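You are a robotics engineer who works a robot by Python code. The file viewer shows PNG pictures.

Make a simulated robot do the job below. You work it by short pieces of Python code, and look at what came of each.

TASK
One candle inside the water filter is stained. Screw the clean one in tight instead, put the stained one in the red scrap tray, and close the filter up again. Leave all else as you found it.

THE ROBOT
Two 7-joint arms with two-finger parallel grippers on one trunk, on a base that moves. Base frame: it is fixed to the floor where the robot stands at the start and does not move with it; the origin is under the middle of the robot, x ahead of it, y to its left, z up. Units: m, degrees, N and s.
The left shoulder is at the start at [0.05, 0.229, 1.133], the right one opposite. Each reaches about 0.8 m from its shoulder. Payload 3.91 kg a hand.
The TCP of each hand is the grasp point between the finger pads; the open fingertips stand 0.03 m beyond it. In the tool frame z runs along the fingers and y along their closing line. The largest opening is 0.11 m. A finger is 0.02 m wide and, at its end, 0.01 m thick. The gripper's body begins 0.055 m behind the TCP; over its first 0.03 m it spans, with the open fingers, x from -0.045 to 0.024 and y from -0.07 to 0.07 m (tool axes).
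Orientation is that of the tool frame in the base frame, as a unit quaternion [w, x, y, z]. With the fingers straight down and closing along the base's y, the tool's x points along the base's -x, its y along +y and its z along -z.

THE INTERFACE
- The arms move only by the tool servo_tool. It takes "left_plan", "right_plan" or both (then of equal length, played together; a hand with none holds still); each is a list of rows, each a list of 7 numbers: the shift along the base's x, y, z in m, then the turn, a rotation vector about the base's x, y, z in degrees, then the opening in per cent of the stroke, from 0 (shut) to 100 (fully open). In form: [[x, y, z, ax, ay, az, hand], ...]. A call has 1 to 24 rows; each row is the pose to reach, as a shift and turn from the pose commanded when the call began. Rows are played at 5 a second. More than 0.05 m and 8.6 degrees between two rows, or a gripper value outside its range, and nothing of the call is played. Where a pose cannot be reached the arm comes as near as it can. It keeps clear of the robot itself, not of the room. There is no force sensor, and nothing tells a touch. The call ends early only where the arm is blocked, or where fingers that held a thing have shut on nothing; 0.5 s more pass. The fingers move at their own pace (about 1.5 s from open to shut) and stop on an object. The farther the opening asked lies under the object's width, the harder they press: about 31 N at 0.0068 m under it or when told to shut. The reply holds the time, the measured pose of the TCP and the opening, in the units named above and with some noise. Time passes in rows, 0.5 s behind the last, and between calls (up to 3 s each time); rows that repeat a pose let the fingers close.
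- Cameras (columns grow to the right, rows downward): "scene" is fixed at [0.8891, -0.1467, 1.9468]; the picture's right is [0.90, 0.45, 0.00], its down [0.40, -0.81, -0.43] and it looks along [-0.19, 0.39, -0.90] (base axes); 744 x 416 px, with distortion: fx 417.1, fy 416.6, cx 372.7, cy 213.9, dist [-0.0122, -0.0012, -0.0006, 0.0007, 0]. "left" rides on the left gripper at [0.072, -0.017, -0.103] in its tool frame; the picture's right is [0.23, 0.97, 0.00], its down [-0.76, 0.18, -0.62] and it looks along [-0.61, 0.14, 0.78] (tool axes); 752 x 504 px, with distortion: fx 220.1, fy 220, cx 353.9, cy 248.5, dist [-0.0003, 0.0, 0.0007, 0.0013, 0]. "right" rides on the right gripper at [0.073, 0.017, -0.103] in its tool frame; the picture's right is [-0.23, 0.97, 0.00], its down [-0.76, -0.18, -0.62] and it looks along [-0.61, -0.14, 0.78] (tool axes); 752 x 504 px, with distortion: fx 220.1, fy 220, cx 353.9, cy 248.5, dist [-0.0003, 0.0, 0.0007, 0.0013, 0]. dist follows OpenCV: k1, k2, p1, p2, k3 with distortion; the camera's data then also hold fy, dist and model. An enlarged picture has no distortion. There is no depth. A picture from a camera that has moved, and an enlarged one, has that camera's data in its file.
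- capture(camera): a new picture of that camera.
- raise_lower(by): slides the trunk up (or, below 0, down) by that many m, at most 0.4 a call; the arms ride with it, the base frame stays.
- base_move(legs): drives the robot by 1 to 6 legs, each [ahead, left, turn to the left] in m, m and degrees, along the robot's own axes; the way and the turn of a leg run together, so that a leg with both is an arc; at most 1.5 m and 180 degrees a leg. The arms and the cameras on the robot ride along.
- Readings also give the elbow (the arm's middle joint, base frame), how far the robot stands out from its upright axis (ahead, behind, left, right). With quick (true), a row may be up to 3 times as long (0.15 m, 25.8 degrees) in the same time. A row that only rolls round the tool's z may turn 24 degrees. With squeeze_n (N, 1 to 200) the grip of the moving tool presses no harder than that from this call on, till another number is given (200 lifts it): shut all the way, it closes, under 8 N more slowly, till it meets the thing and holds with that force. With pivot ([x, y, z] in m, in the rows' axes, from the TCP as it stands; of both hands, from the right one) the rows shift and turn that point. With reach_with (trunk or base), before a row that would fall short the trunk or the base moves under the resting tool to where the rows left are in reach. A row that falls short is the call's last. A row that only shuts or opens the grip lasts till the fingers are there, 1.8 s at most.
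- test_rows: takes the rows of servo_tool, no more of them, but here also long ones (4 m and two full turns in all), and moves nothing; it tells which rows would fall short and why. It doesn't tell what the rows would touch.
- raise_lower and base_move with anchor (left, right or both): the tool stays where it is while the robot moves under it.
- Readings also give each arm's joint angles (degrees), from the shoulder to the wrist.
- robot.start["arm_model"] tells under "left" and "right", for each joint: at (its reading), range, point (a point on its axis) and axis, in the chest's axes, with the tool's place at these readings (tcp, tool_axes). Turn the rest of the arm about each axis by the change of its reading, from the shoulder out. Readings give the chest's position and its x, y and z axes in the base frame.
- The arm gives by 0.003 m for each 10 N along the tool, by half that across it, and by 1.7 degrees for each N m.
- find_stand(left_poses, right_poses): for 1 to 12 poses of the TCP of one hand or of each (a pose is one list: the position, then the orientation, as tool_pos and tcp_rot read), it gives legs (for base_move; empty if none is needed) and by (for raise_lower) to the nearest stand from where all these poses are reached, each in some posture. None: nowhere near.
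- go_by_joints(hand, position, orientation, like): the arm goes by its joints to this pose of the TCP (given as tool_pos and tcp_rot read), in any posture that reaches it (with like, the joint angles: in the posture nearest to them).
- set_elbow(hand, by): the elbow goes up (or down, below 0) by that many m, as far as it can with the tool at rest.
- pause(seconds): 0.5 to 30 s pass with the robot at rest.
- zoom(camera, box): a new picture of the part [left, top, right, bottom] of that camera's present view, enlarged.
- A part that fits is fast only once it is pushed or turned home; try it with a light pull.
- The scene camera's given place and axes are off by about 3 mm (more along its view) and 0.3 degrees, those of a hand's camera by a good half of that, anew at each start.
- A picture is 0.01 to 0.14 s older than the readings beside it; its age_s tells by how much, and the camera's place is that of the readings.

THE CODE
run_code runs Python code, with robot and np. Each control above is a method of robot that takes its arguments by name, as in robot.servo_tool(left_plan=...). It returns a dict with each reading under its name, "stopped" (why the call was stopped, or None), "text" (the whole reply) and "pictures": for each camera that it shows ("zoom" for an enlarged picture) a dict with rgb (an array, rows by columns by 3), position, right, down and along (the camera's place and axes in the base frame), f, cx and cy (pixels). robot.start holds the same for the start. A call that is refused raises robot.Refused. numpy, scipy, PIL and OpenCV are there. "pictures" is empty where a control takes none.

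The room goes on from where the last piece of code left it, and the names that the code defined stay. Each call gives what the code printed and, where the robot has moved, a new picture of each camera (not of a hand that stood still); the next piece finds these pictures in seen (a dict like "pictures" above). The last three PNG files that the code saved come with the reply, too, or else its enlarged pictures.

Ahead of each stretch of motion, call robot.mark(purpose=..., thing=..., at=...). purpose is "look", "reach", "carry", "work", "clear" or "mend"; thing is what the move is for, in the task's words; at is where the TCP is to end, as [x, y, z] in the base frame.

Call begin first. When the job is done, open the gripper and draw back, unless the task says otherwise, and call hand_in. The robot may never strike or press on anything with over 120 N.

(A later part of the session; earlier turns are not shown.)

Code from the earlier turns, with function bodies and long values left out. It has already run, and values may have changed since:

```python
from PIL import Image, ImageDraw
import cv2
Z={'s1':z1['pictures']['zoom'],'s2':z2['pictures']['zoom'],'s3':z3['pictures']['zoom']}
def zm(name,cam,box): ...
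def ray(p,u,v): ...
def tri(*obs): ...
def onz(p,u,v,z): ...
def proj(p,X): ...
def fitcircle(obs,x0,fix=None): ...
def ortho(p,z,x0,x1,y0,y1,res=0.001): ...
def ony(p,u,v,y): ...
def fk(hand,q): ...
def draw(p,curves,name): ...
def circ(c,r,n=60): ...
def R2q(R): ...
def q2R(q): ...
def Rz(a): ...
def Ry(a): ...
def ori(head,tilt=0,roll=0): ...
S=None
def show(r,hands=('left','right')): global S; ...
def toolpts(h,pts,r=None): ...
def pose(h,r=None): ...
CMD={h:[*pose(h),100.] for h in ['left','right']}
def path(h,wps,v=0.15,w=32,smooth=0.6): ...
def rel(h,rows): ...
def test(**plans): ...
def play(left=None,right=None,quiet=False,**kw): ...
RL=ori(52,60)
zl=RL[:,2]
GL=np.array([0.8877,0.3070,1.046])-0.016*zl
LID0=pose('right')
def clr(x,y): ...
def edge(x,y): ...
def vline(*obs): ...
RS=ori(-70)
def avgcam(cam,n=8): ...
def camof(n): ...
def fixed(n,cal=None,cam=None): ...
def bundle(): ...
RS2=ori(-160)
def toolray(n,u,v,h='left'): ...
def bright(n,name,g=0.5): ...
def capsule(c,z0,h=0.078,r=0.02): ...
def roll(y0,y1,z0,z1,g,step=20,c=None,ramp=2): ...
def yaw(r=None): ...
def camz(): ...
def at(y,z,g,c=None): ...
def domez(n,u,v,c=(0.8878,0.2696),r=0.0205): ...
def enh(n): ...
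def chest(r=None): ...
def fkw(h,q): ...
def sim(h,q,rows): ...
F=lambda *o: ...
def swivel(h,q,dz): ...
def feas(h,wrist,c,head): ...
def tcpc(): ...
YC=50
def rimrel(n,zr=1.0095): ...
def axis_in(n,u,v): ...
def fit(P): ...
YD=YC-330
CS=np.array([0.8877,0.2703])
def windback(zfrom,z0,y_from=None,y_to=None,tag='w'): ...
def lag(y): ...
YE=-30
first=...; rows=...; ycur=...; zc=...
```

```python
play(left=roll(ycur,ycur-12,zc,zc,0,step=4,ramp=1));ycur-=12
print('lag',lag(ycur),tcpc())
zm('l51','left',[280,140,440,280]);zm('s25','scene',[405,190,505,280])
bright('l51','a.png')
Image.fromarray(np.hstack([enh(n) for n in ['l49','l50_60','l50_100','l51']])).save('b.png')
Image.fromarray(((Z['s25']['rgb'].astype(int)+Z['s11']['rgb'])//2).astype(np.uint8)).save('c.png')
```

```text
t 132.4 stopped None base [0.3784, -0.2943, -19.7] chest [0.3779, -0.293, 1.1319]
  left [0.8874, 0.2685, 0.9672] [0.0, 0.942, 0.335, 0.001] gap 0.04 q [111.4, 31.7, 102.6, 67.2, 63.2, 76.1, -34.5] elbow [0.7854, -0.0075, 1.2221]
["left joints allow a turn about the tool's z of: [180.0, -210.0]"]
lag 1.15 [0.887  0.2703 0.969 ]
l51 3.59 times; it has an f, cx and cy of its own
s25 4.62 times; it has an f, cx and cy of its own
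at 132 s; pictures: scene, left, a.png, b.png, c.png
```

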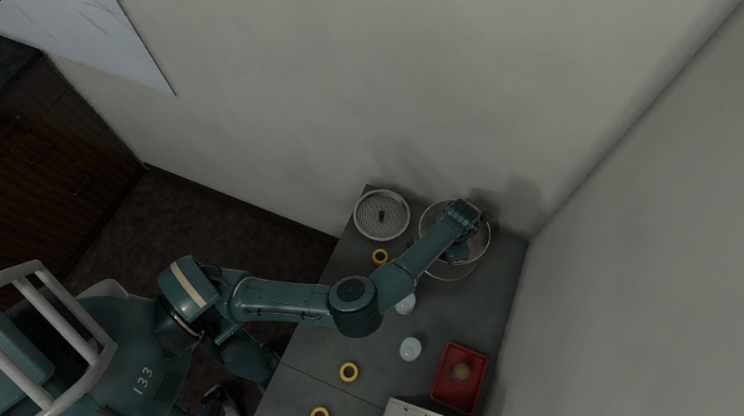

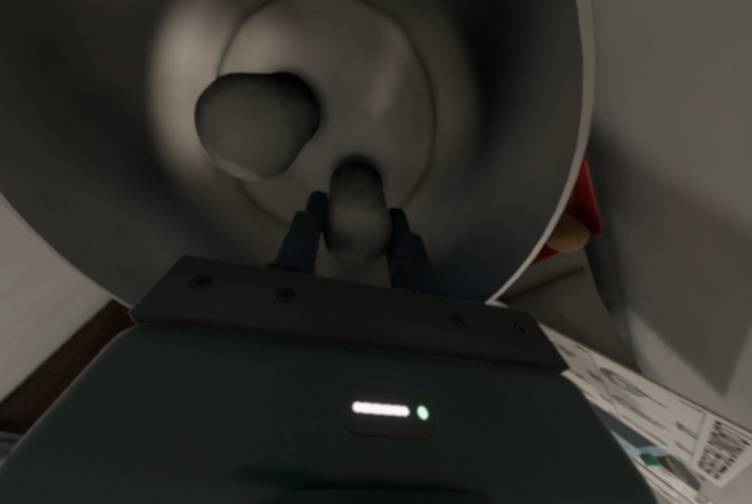

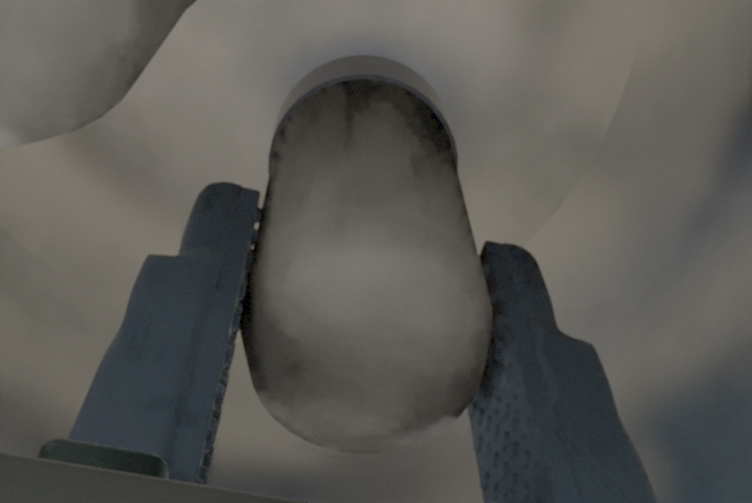

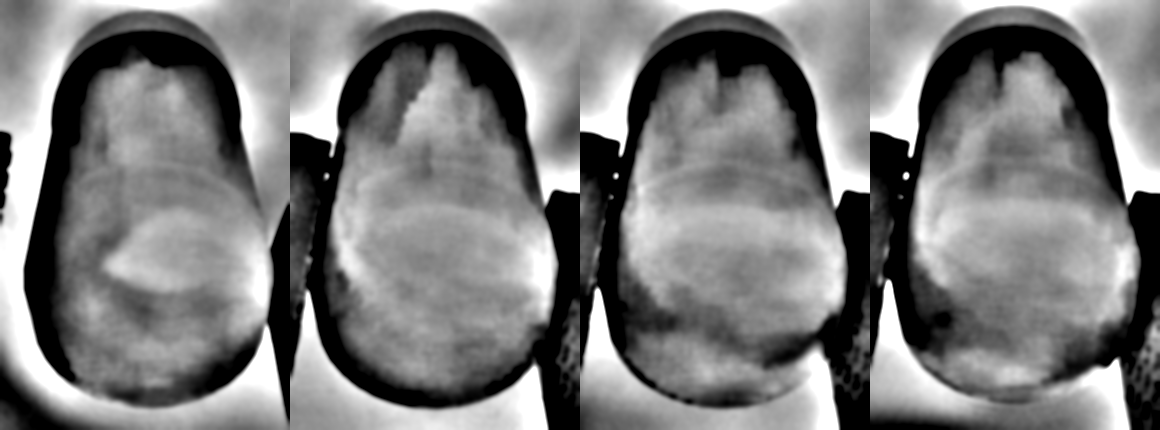

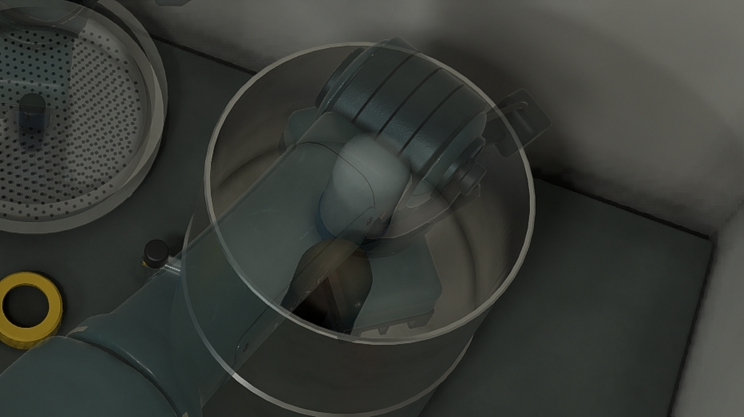

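```python
SP2=np.array([0.6632,0.3672])
rel_rows=[at(ycur,zc,46)]
save=list(CMD['left']);CMD['left']=list(rel_rows[-1])
rows=path('left',[([*CS,1.03],ori(ycur),46,0.1),([*CS,1.09],ori(ycur),46),([*SP2,1.085],ori(-152),40),([*SP2,0.88],RS2,36),([*SP2,0.845],RS2,36,0.1)],v=0.17,smooth=0.5)
CMD['left']=save
o=sim('left',S['left_joint angles'],rows+[at(-160,0.795,36,SP2)])
for a,b in list(zip(o,rows+[at(-160,0.795,36,SP2)]))[::2]: print(a,b[0].round(3))
print(o[-1],len(rows));test(left=rows+[at(-160,0.795,36,SP2)])
```

```text
(array([111.9,  31.8, 102.2,  66.8,  62.8,  76.5, -35.4]), array([ 0.787, -0.006,  1.222])) [0.888 0.27  0.971]
(array([114.6,  31.1,  99.2,  65.9,  61.4,  79.6, -34.7]), array([ 0.783, -0.008,  1.235])) [0.888 0.27  1.001]
(array([118.9,  30.5,  94.4,  63. ,  59. ,  84.9, -33.2]), array([ 0.775, -0.008,  1.255])) [0.888 0.27  1.048]
(array([123.8,  30.7,  89.6,  63.1,  56.4,  88.2, -36.5]), array([ 0.763, -0.003,  1.275])) [0.864 0.28  1.087]
(array([128.2,  32.4,  85.5,  69.9,  54.2,  85.8, -47.9]), array([0.75 , 0.01 , 1.288])) [0.806 0.305 1.088]
(array([133.2,  35.9,  80.7,  73.9,  52.2,  83.5, -58.9]), array([0.733, 0.032, 1.298])) [0.746 0.332 1.087]
(array([138.7,  40.4,  75. ,  75.2,  50.5,  81.8, -68.7]), array([0.712, 0.059, 1.303])) [0.687 0.357 1.083]
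(array([139.3,  44.1,  76.8,  78. ,  51.1,  75.9, -75.1]), array([0.706, 0.076, 1.294])) [0.663 0.367 1.043]
(array([136.7,  48.1,  84.8,  80.9,  52.8,  66.8, -78.8]), array([0.709, 0.09 , 1.273])) [0.663 0.367 0.976]
(array([134.2,  53.5,  93.2,  81. ,  53.6,  58.2, -81.7]), array([0.706, 0.109, 1.249])) [0.663 0.367 0.911]
(array([131.8,  58.6, 100.4,  79.1,  53.1,  51.9, -82.5]), array([0.7  , 0.126, 1.226])) [0.663 0.367 0.861]
(array([130.9,  60.3, 102.8,  78.2,  52.7,  50.1, -82.2]), array([0.698, 0.131, 1.218])) [0.663 0.367 0.845]
(array([126.9,  66.5, 112. ,  74.2,  49.9,  44.4, -80.2]), array([0.687, 0.149, 1.19 ])) 23
test: every row is in reach
at 132 s; pictures: scene
```

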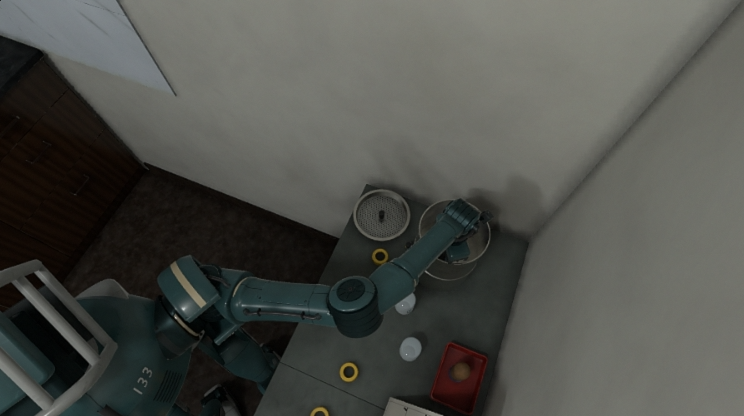

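```python
ycur+=1.0
za=np.array(S['left_tool_pos'])
play(left=[at(ycur,zc+0.002,0),at(ycur,zc+0.004,0)]);print(np.array(S['left_tool_pos'])-za)
if S['left_tool_pos'][2]-za[2]<0.002:
    robot.mark(purpose="clear",thing="clean candle",at=[*CS,1.09])
    play(left=[at(ycur,zc+0.002,46)])
    rows=path('left',[([*CS,1.03],ori(ycur),46,0.1),([*CS,1.09],ori(ycur),46),([*SP2,1.085],ori(-152),40),([*SP2,0.88],RS2,36),([*SP2,0.845],RS2,36,0.1)],v=0.17,smooth=0.5)
    robot.mark(purpose="reach",thing="strainer of the water filter",at=[*SP2,0.795])
    play(left=rows);print(tcpc())
zm('s26','scene',[405,190,505,280]);zm('l52','left',[280,140,440,280])
bright('s26','a.png',0.7)
draw(fixed('l52'),[(circ([0.6634,0.3664,0.790],0.009),(0,255,0))],'b.png')
Image.fromarray(np.hstack([cv2.resize(Z[n]['rgb'][120:350,260:430],None,fx=3,fy=3) for n in ['s11','s26']])).save('c.png')
```

```text
t 133.0 stopped None base [0.3784, -0.2943, -19.7] chest [0.3784, -0.2925, 1.1317]
  left [0.8875, 0.2685, 0.9672] [0.0, 0.943, 0.334, 0.0] gap 0.04 q [111.5, 31.7, 102.5, 67.2, 63.1, 76.2, -34.6] elbow [0.7854, -0.0075, 1.2221]
["left joints allow a turn about the tool's z of: [180.0, -210.0]"]
[1.e-04 0.e+00 0.e+00]
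t 133.8 stopped None base [0.3784, -0.2943, -19.7] chest [0.3782, -0.2929, 1.132]
  left [0.8874, 0.2678, 0.9707] [0.0, 0.943, 0.333, 0.0] gap 0.0501 q [111.7, 31.7, 102.3, 66.9, 63.0, 76.5, -34.5] elbow [0.7854, -0.0111, 1.2193]
["left joints allow a turn about the tool's z of: [180.0, -210.0]"]
t 138.9 stopped None base [0.3784, -0.2943, -19.7] chest [0.3782, -0.2929, 1.1319]
  left [0.6632, 0.3656, 0.8463] [0.0, 0.985, 0.175, 0.003] gap 0.0415 q [130.7, 60.0, 102.7, 78.8, 53.6, 50.1, -82.7] elbow [0.6994, 0.1275, 1.2187]
["left joints allow a turn about the tool's z of: [110.0, -260.0]"]
[0.6639 0.3659 0.8476]
s26 4.62 times; it has an f, cx and cy of its own
l52 3.59 times; it has an f, cx and cy of its own
at 139 s; pictures: scene, left, a.png, b.png, c.png
```

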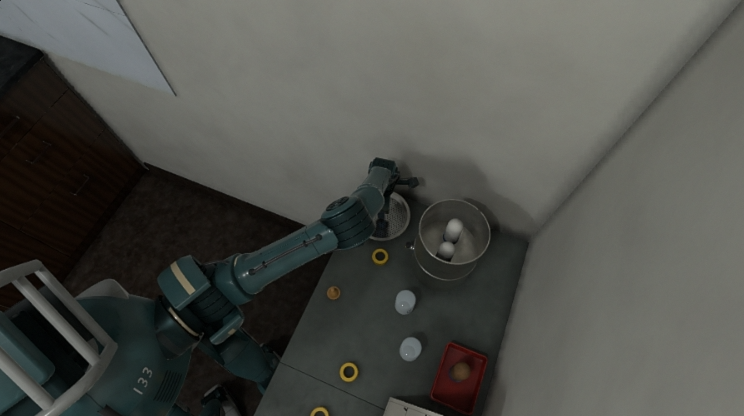

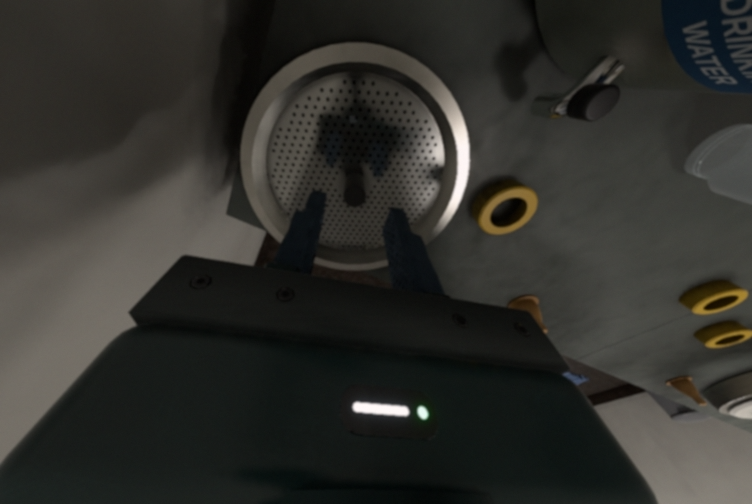

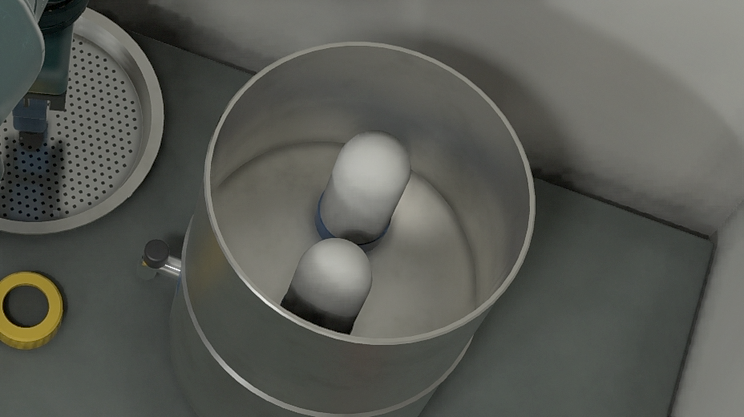

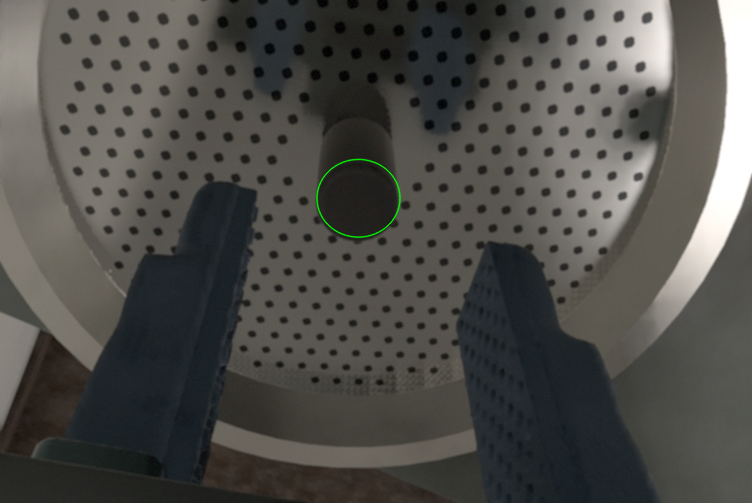

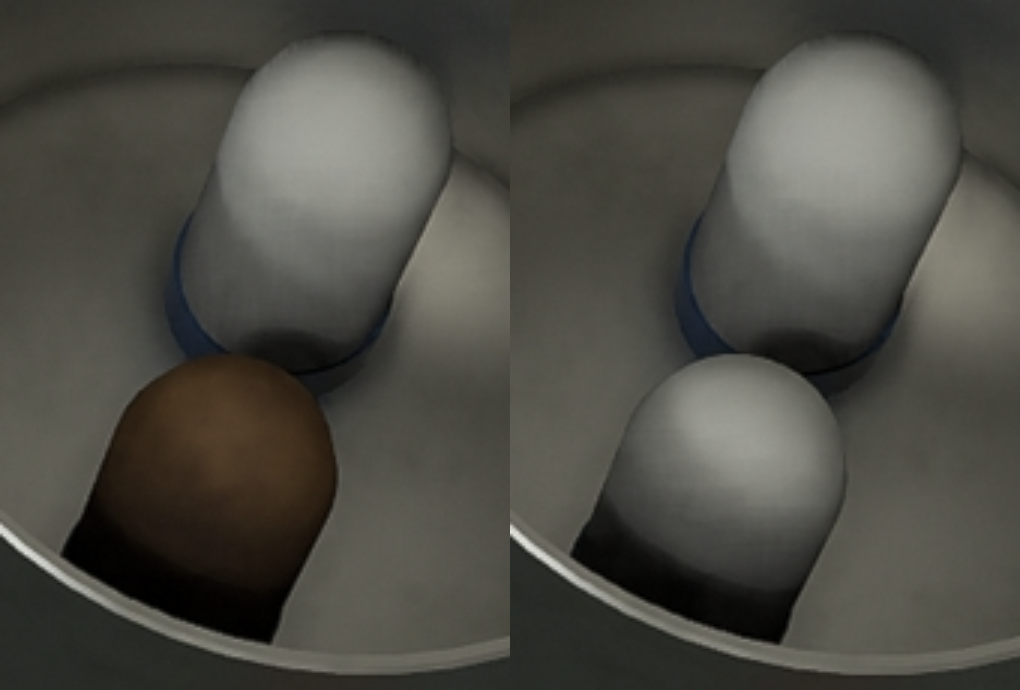

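```python
SP2=np.array([0.6630,0.3676])
play(left=path('left',[([*SP2,0.7948],RS2,32)],v=0.07,smooth=0.4)+[(np.array([*SP2,0.7948]),RS2,0)]);print(tcpc())
zm('l53','left',[200,60,500,300])
Image.fromarray(((Z['l53']['rgb'].astype(int)+Z['l11']['rgb'])//2).astype(np.uint8)).save('a.png')
FC=np.array([0.8853,0.3063])
if 0.015<S['left_finger_gap']<0.019:
    rows=path('left',[([*SP2,0.82],RS2,0,0.08),([*SP2,1.09],ori(-118),0),([*FC,1.09],ori(-76),0),([*FC,1.058],RS,0,0.08)],v=0.17,w=36,smooth=0.5)
    print(len(rows))
    if test(left=rows+[(np.array([*FC,1.026]),RS,0)]):
        robot.mark(purpose="carry",thing="strainer of the water filter",at=[*FC,1.027])
        play(left=rows);print(tcpc())
zm('s27','scene',[405,190,505,280]);zm('l54','left',[200,60,500,300])
draw(fixed('s27'),[(circ([0.885,0.305,1.0115+0.031],0.0888),(0,255,0))],'b.png')
Image.fromarray(((Z['l54']['rgb'].astype(int)+Z['l11']['rgb'])//2).astype(np.uint8)).save('c.png')
```

```text
t 141.0 stopped None base [0.3784, -0.2943, -19.7] chest [0.3782, -0.2929, 1.1319]
  left [0.6627, 0.3664, 0.7946] [0.001, 0.985, 0.175, 0.002] gap 0.0169 q [126.8, 66.4, 111.9, 74.2, 50.4, 44.6, -80.3] elbow [0.6877, 0.148, 1.1892]
["left joints allow a turn about the tool's z of: [110.0, -260.0]"]
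[0.6643 0.3667 0.7972]
l53 2.09 times; it has an f, cx and cy of its own
21
test: every row is in reach
t 145.6 stopped None base [0.3784, -0.2943, -19.7] chest [0.3782, -0.2928, 1.1319]
  left [0.8859, 0.3045, 1.0589] [0.001, 0.572, 0.82, 0.0] gap 0.0168 q [113.9, 38.2, 86.2, 51.9, 68.5, 92.7, 38.9] elbow [0.7726, 0.0245, 1.2277]
["left joints allow a turn about the tool's z of: [220.0, -130.0]"]
[0.8848 0.3058 1.0611]
s27 4.62 times; it has an f, cx and cy of its own
l54 2.09 times; it has an f, cx and cy of its own
at 146 s; pictures: scene, left, a.png, b.png, c.png
```

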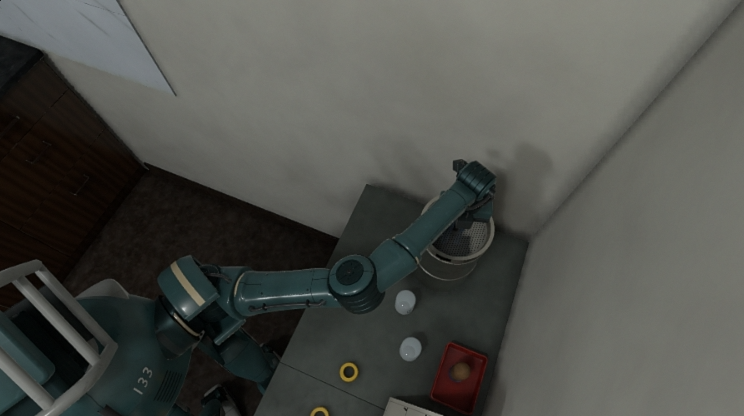

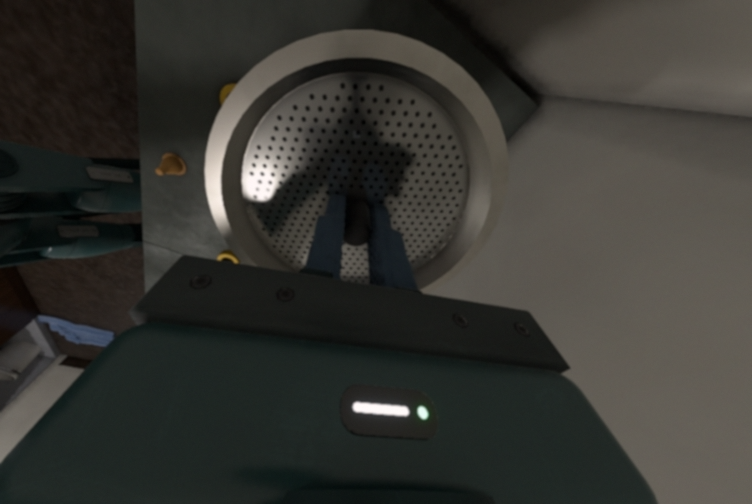

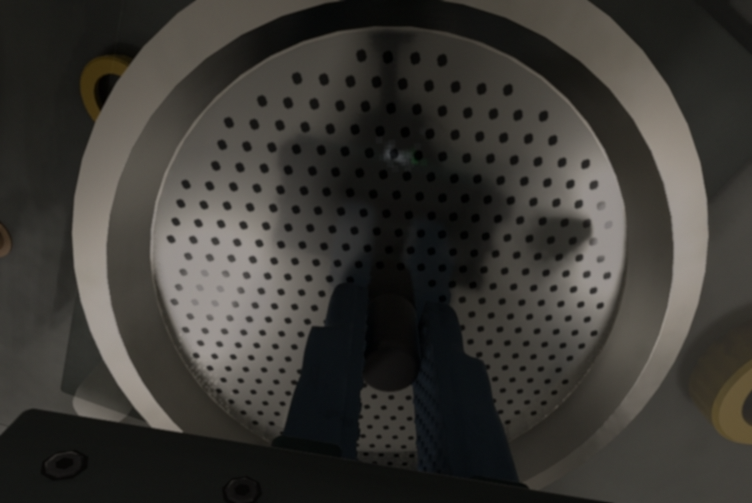

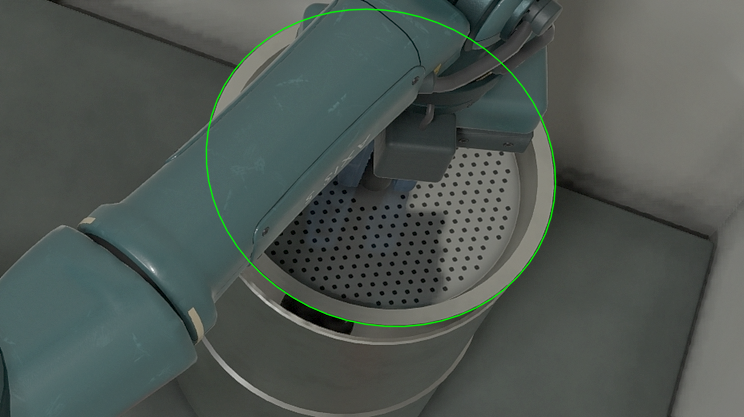

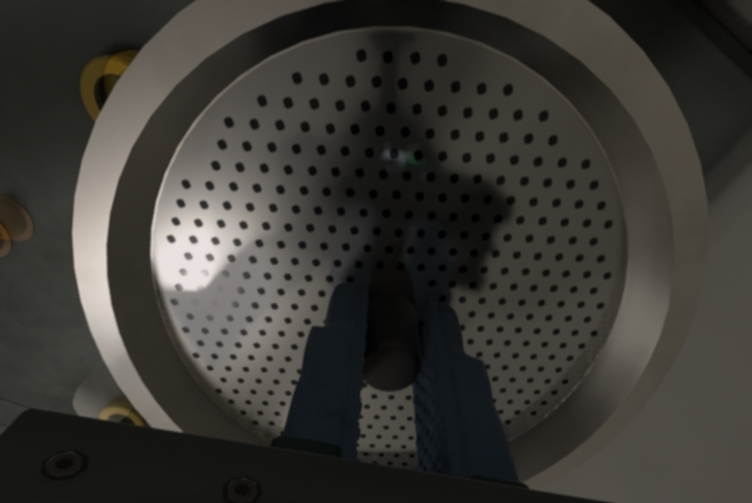

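```python
FC=np.array([0.8853,0.3066])
play(left=path('left',[([*FC,1.026],RS,0)],v=0.035,smooth=0.4));print(tcpc())
zm('s28','scene',[405,190,505,280]);zm('l55','left',[200,60,500,300])
Image.fromarray(((Z['s28']['rgb'].astype(int)+Z['s8']['rgb'])//2).astype(np.uint8)).save('b.png')
Image.fromarray(((Z['l55']['rgb'].astype(int)+Z['l11']['rgb'])//2).astype(np.uint8)).save('c.png')
```

```text
t 147.2 stopped None base [0.3784, -0.2943, -19.7] chest [0.3782, -0.2929, 1.1319]
  left [0.8863, 0.3063, 1.0272] [0.0, 0.572, 0.82, 0.001] gap 0.0168 q [110.4, 38.0, 89.5, 54.4, 69.9, 89.4, 37.7] elbow [0.7788, 0.022, 1.213]
["left joints allow a turn about the tool's z of: [220.0, -130.0]"]
[0.8858 0.3055 1.028 ]
s28 4.62 times; it has an f, cx and cy of its own
l55 2.09 times; it has an f, cx and cy of its own
at 147 s; pictures: scene, left, b.png, c.png
```

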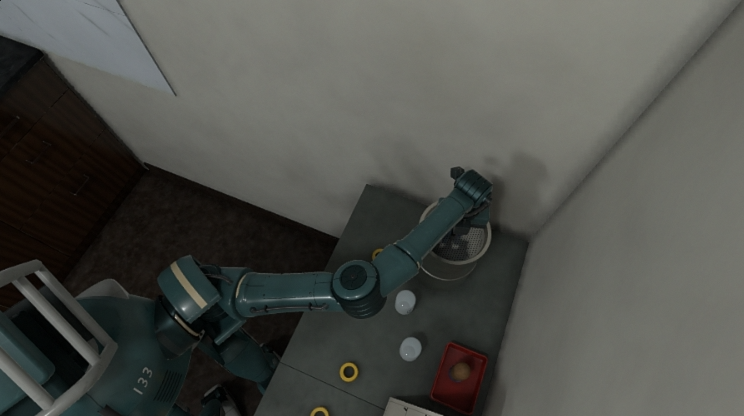

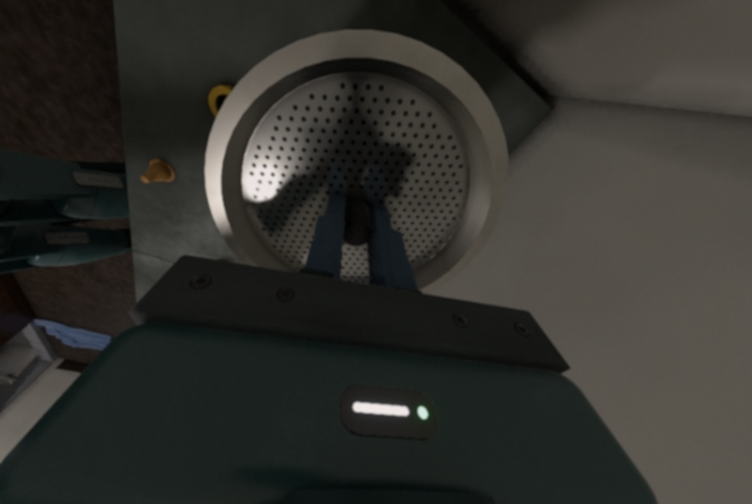

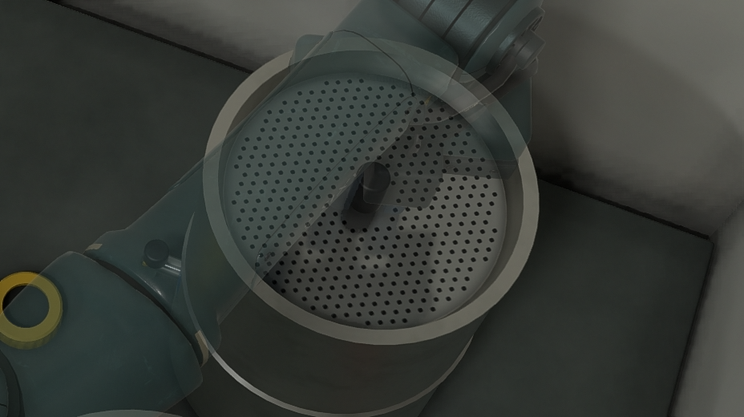

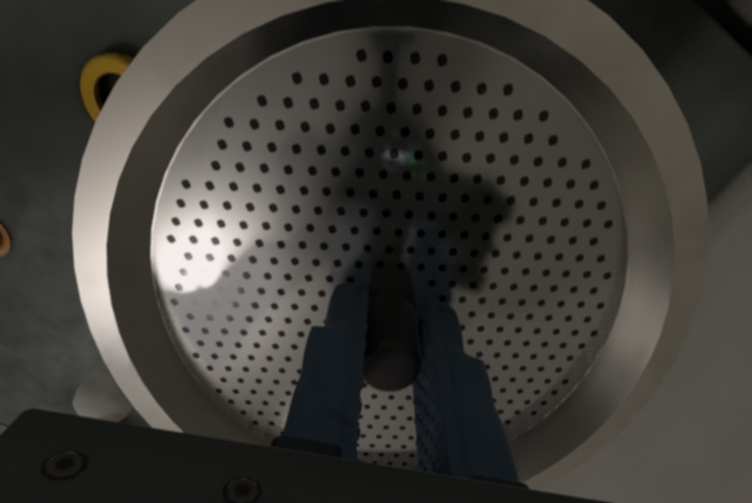

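```python
c,Rc=chest();PARK=c+Rc@np.array([0.455,0.335,0.19]);print(PARK)
first=[(np.array([*FC,1.0268]),RS,36)]
save=list(CMD['left']);CMD['left']=list(first[-1])
rows=path('left',[([*FC,1.10],RS,50,0.12),(PARK,RS,100)],v=0.18,smooth=0.5)
CMD['left']=save
print(sim('left',S['left_joint angles'],rows)[-1],len(rows))
if test(left=first+rows):
    robot.mark(purpose="clear",thing="strainer of the water filter",at=PARK.tolist())
    play(left=first+rows)
zm('s29','scene',[405,190,505,280]);
```

```text
[ 0.9201995 -0.1331405  1.3218545]
(array([138.4, -14.3, 101.8,  52.1,  51.6, 115. ,  87.1]), array([ 0.677, -0.219,  1.357])) 20
test: every row is in reach
t 152.3 stopped None base [0.3784, -0.2943, -19.7] chest [0.3782, -0.2929, 1.1321]
  left [0.9203, -0.1339, 1.3218] [0.0, 0.572, 0.82, -0.001] gap 0.1102 q [144.3, -12.0, 116.4, 51.6, 41.0, 114.2, 92.5] elbow [0.6622, -0.2038, 1.3759]
["left joints allow a turn about the tool's z of: [270.0, -80.0]"]
s29 4.62 times; it has an f, cx and cy of its own
at 152 s; pictures: scene, left, 276_zoom.png
```

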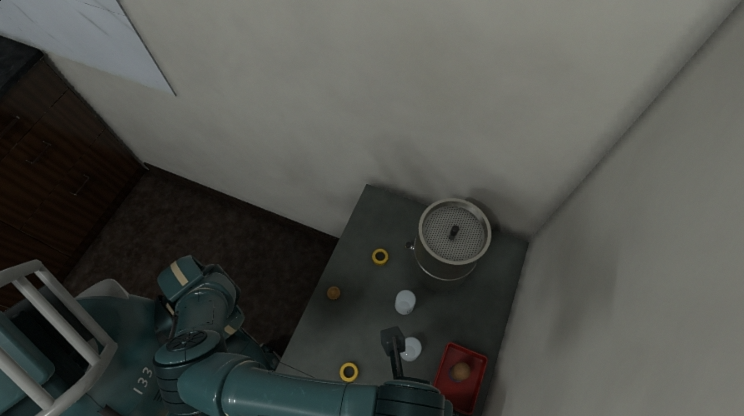

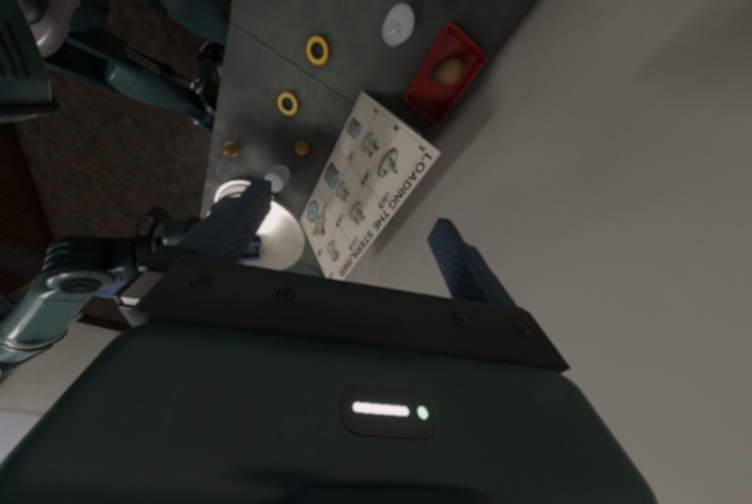

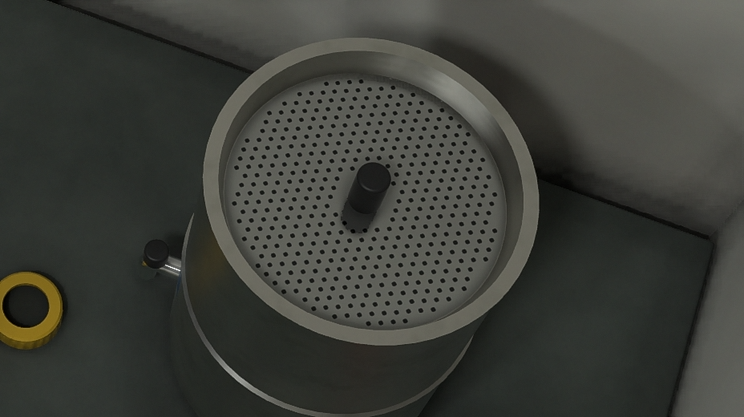

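```python
robot.mark(purpose="carry",thing="lid of the water filter",at=GL.tolist())
r=robot.base_move(legs=[[-0.047,0.2515,22.7]]);show(r)
for h in CMD: CMD[h][0],CMD[h][1]=pose(h)
print(LID0,GL)
p=robot.capture(camera='right')['pictures']['right']
Image.fromarray(((p['rgb'].astype(int)+Z['right_lid0']['rgb'])//2).astype(np.uint8)).save('a.png')
```

```text
t 157.4 stopped stopped in leg 1: the robot was blocked (the scanner: something stands in the base's way); the commanded pose is now the measured one base [0.3866, -0.1955, -11.4] chest [0.3846, -0.1981, 1.132]
  left [0.8979, 0.0397, 1.3228] [0.001, 0.51, 0.86, 0.0] gap 0.1102 q [144.4, -12.0, 116.3, 51.7, 41.0, 114.2, 92.4] elbow [0.6542, -0.0658, 1.3765]
  right [0.8644, -0.2261, 1.1156] [0.488, -0.178, 0.848, 0.104] gap 0.0264 q [110.2, 22.0, -95.0, 114.9, -129.5, 58.3, -103.4] elbow [0.6433, -0.5858, 1.2336]
(array([0.8796, 0.2964, 1.056 ]), array([[-0.3045763 , -0.79213239,  0.52892302],
       [-0.39932418,  0.61034268,  0.68412134],
       [-0.86473897, -0.00284461, -0.50221353]])) [0.87916914 0.296081   1.054     ]
at 157 s; pictures: scene, right, left, a.png
```

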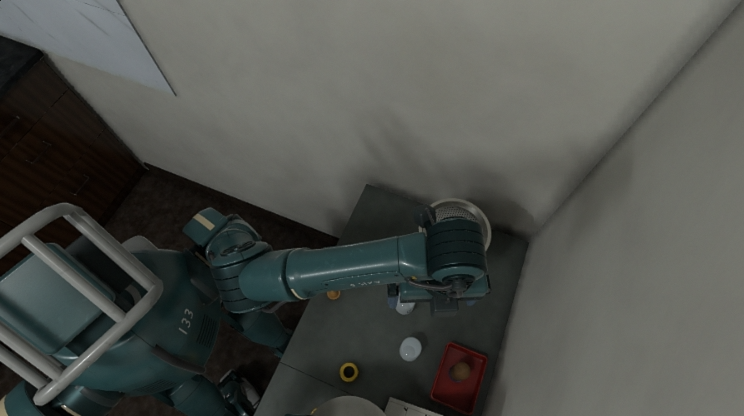

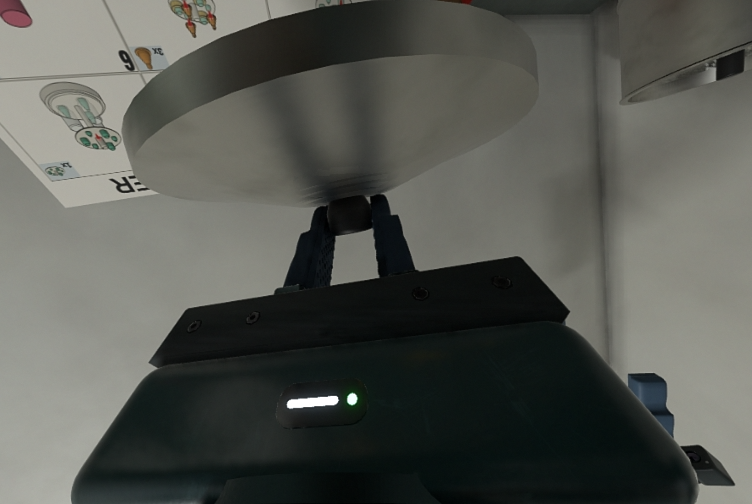

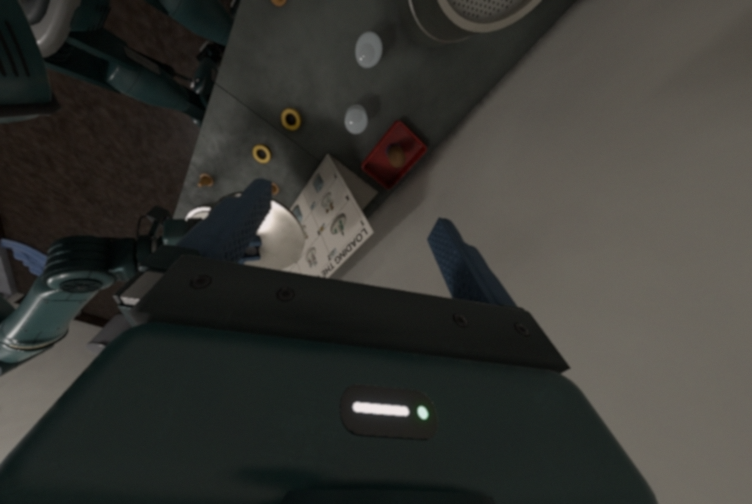

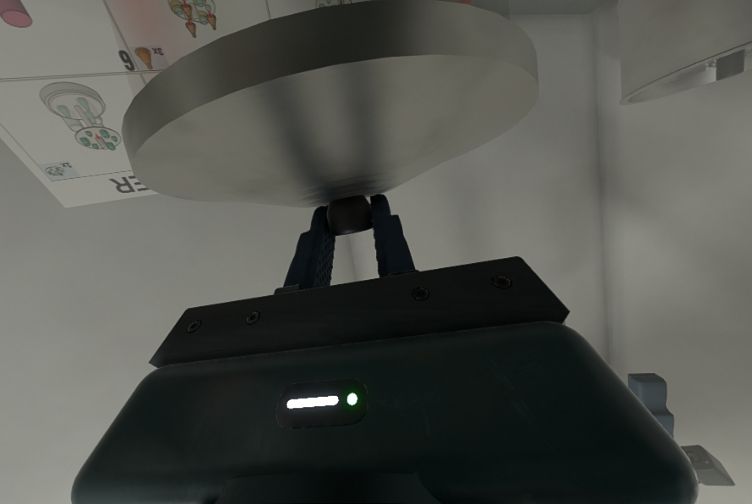

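```python
r=robot.base_move(legs=[[-0.051,0.156,16.4]]);show(r)
for h in CMD: CMD[h][0],CMD[h][1]=pose(h)
```

```text
t 159.8 stopped None base [0.3457, -0.0441, 5.0] chest [0.344, -0.0419, 1.1327]
  left [0.7693, 0.332, 1.3229] [0.001, 0.382, 0.924, -0.001] gap 0.1102 q [144.4, -12.0, 116.3, 51.7, 41.0, 114.2, 92.4] elbow [0.5645, 0.1594, 1.3759]
  right [0.8108, 0.0671, 1.1154] [0.469, -0.296, 0.814, 0.172] gap 0.0264 q [110.2, 22.0, -95.0, 114.9, -129.5, 58.3, -103.4] elbow [0.6974, -0.3386, 1.2308]
at 160 s; pictures: scene, right, left
```

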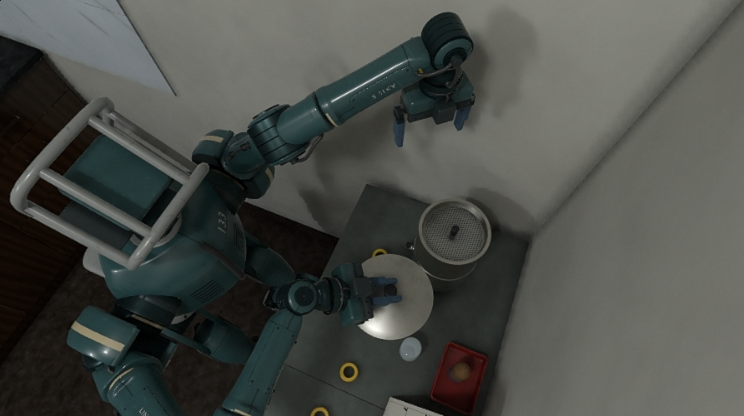

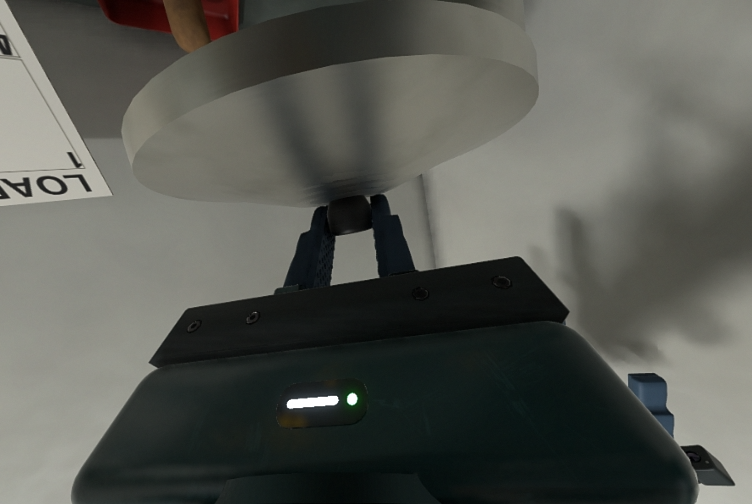

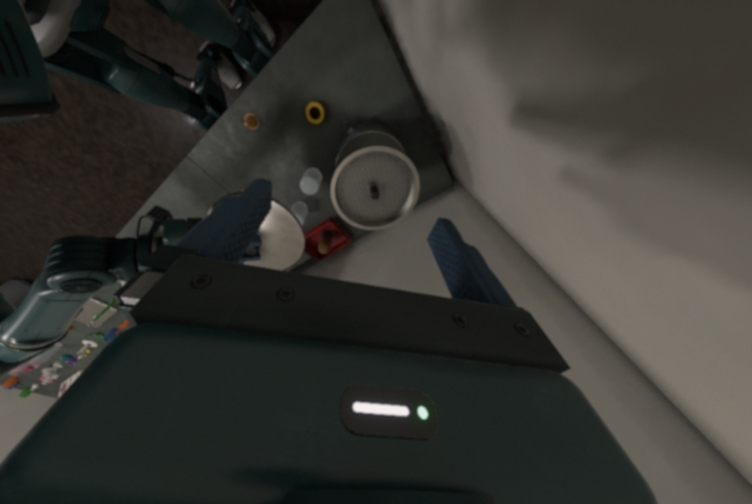

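```python
zm('l56','left',[320,125,430,240])
GL2=np.array([0.8791,0.2959,1.055])
rows=path('right',[(GL2+[0,0,0.055],RL,0),(GL2+[0,0,0.016],RL,0,0.07)],v=0.16,smooth=0.5)
print(sim('right',S['right_joint angles'],rows)[-1])
if test(right=rows+[(GL2,RL,0)]):
    play(right=rows)
zm('s30','scene',[390,180,520,295]);zm('l57','left',[320,125,430,240])
obs=[('s1',235,171),('s1',509,196),('s1',364,59),('s1',386,310),('s1',275,86),('s1',280,268)]
L0=fitcircle([(fixed(a),u,v) for a,u,v in obs[:4]],[0.9,0.3,1.013,0.1],fix={2:1.013})[0];print(L0)
draw(fixed('s1'),[(circ(L0[:3],L0[3]),(0,255,0))],'a.png')
draw(fixed('s30'),[(circ(L0[:3]+[0,0,0.016],L0[3]),(0,255,0))],'b.png')
draw(fixed('l57'),[(circ(L0[:3]+[0,0,0.016],L0[3]),(0,255,0))],'c.png')
```

```text
l56 4.37 times; it has an f, cx and cy of its own
(array([  98.9,  -19.6,  -96.8,   51.8, -114. ,   35.5, -136.5]), array([ 0.684, -0.119,  1.174]))
test: every row is in reach
t 162.7 stopped None base [0.3456, -0.0439, 5.0] chest [0.344, -0.0419, 1.1327]
  right [0.8788, 0.2949, 1.0712] [0.448, -0.379, 0.78, 0.217] gap 0.0264 q [99.0, -19.6, -96.6, 51.9, -113.9, 36.0, -136.5] elbow [0.6829, -0.1205, 1.1742]
["right joints allow a turn about the tool's z of: [320.0, -40.0]"]
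s30 3.62 times; it has an f, cx and cy of its own
l57 4.37 times; it has an f, cx and cy of its own
[0.8855 0.3059 1.013  0.0917]
at 163 s; pictures: scene, right, a.png, b.png, c.png
```

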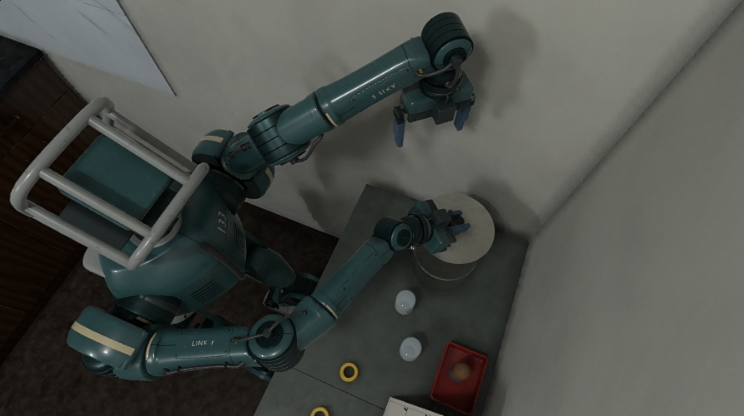

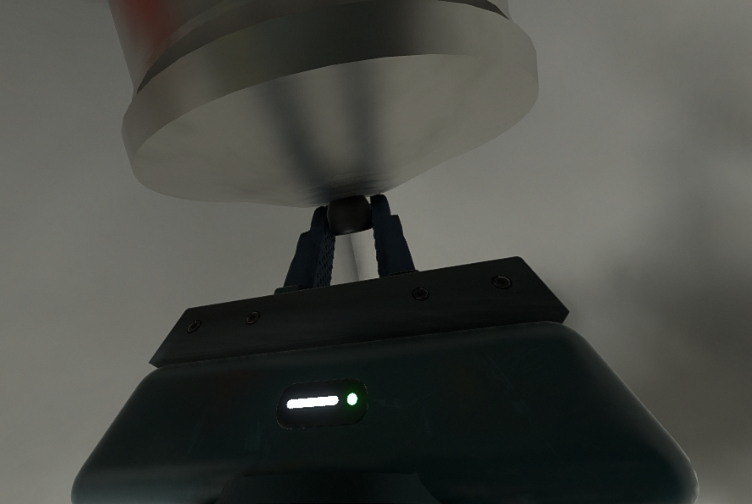

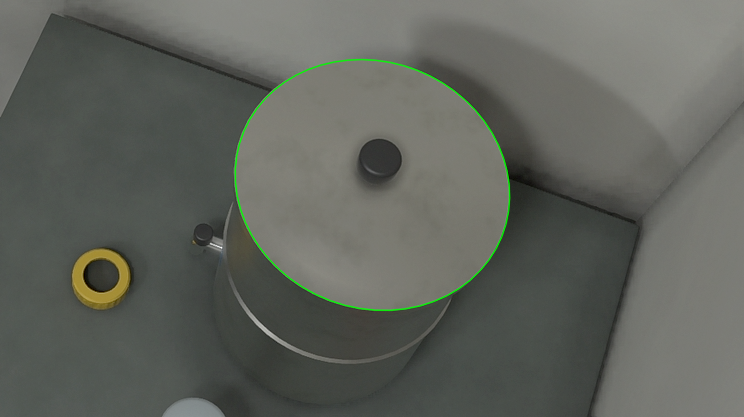

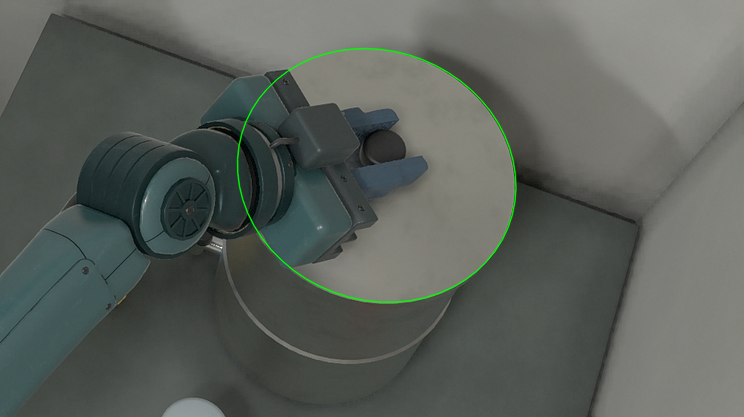

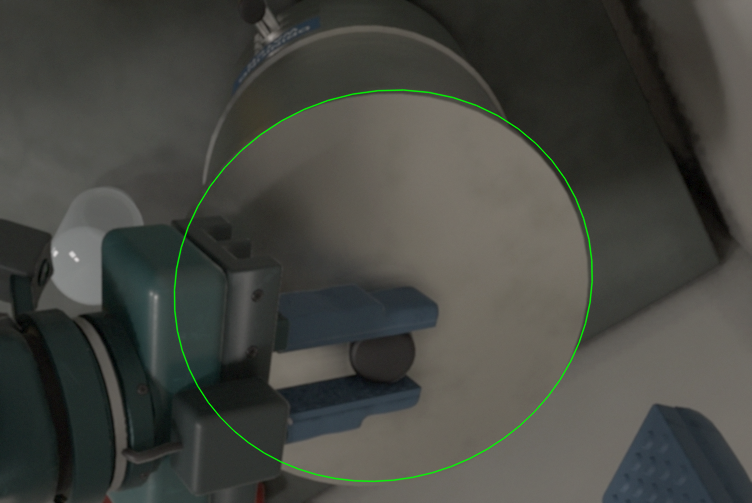

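```python
GL2=np.array([0.8795,0.2968,1.0535])
play(right=path('right',[(GL2+[0,0,0.012],RL,0),(GL2,RL,0)],v=0.02,smooth=0.3))
zm('s31','scene',[390,180,520,295])
draw(fixed('s31'),[(circ(L0[:3],L0[3]),(0,255,0))],'b.png')
p=robot.capture(camera='right')['pictures']['right']
Image.fromarray(((p['rgb'].astype(int)+Z['right_lid0']['rgb'])//2).astype(np.uint8)).save('a.png')
```

```text
t 164.1 stopped None base [0.3456, -0.0438, 5.0] chest [0.3439, -0.042, 1.1327]
  right [0.8792, 0.2963, 1.0536] [0.45, -0.378, 0.779, 0.218] gap 0.0264 q [97.5, -19.8, -98.0, 51.9, -116.1, 34.7, -134.6] elbow [0.6844, -0.1183, 1.1644]
["right joints allow a turn about the tool's z of: [320.0, -40.0]"]
s31 3.62 times; it has an f, cx and cy of its own
at 164 s; pictures: scene, right, b.png, a.png
```

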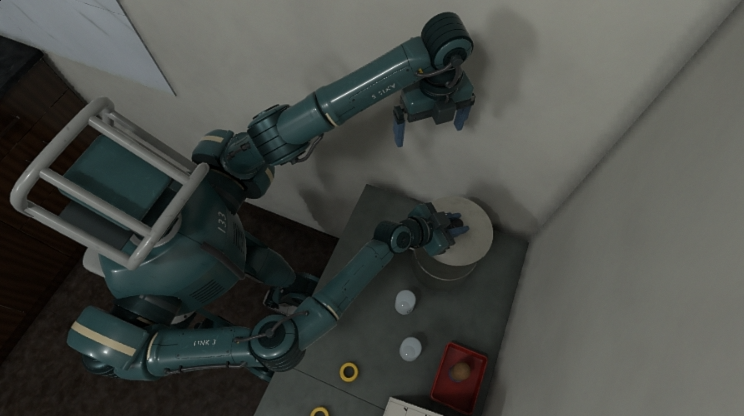

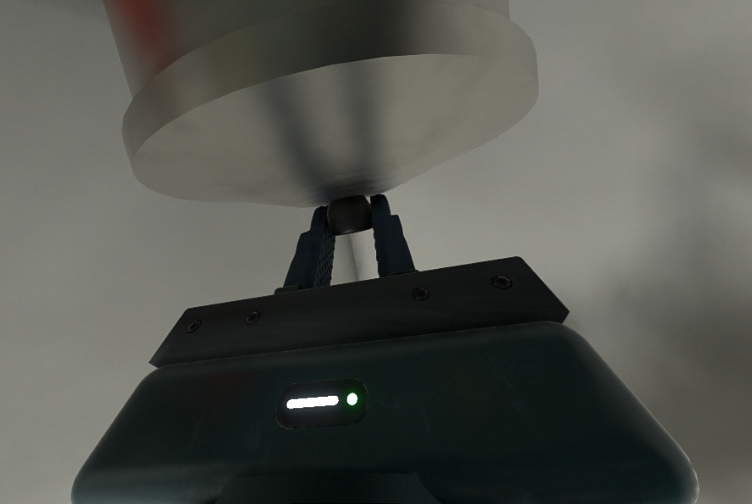

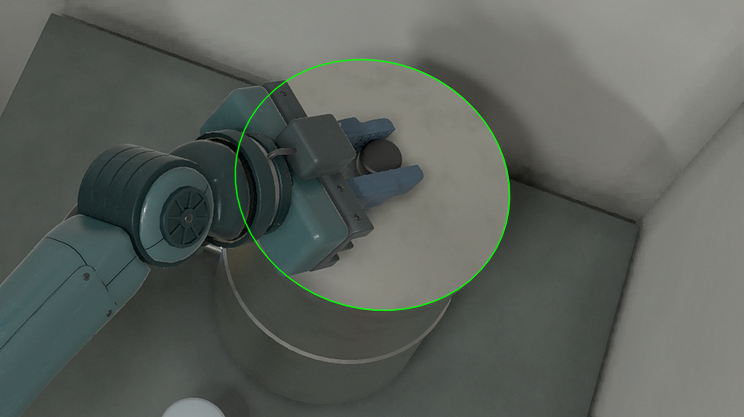

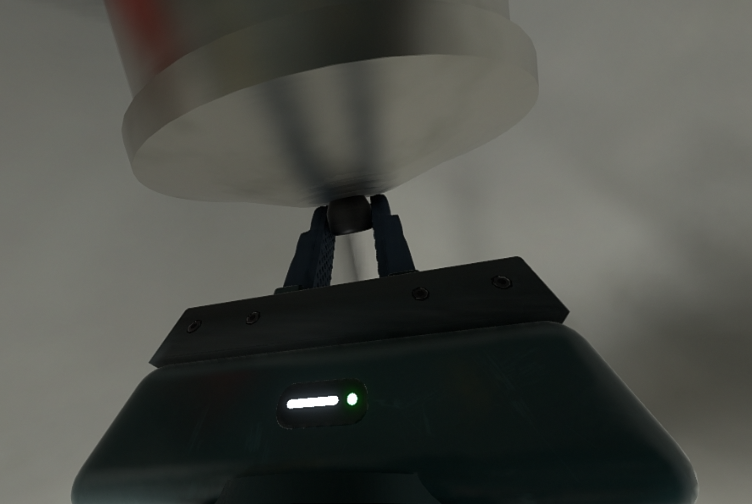

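```python
END=np.array([0.77,0.06,1.16])
first=[(GL2+[0,0,0.0005],RL,50)]
save=list(CMD['right']);CMD['right']=list(first[-1])
rows=path('right',[(GL2-0.07*zl+[0,0,0.01],RL,70,0.12),(END,RL,100)],v=0.17,smooth=0.5)
CMD['right']=save
if test(right=first+rows):
    robot.mark(purpose="clear",thing="lid of the water filter",at=END.tolist())
    play(right=first+rows)
zm('s32','scene',[390,180,520,295]);zm('s33','scene',[290,170,560,416]);zm('r20','right',[230,0,560,130])
Image.fromarray(np.vstack([Z['s1']['rgb'],Z['s32']['rgb']])).save('a.png')
Image.fromarray(((Z['s3']['rgb'].astype(int)+Z['s33']['rgb'])//2).astype(np.uint8)).save('b.png')
bright('r20','c.png',0.8)
```

```text
test: every row is in reach
t 167.6 stopped None base [0.3456, -0.0438, 5.0] chest [0.3438, -0.0419, 1.1326]
  right [0.7686, 0.0586, 1.1606] [0.448, -0.379, 0.779, 0.22] gap 0.109 q [114.3, 28.0, -89.8, 119.0, -115.8, 51.2, -117.1] elbow [0.6804, -0.3703, 1.249]
["right joints allow a turn about the tool's z of: [340.0, -130.0]"]
s32 3.62 times; it has an f, cx and cy of its own
s33 1.68 times; it has an f, cx and cy of its own
r20 2.28 times; it has an f, cx and cy of its own
at 168 s; pictures: scene, right, a.png, b.png, c.png
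```

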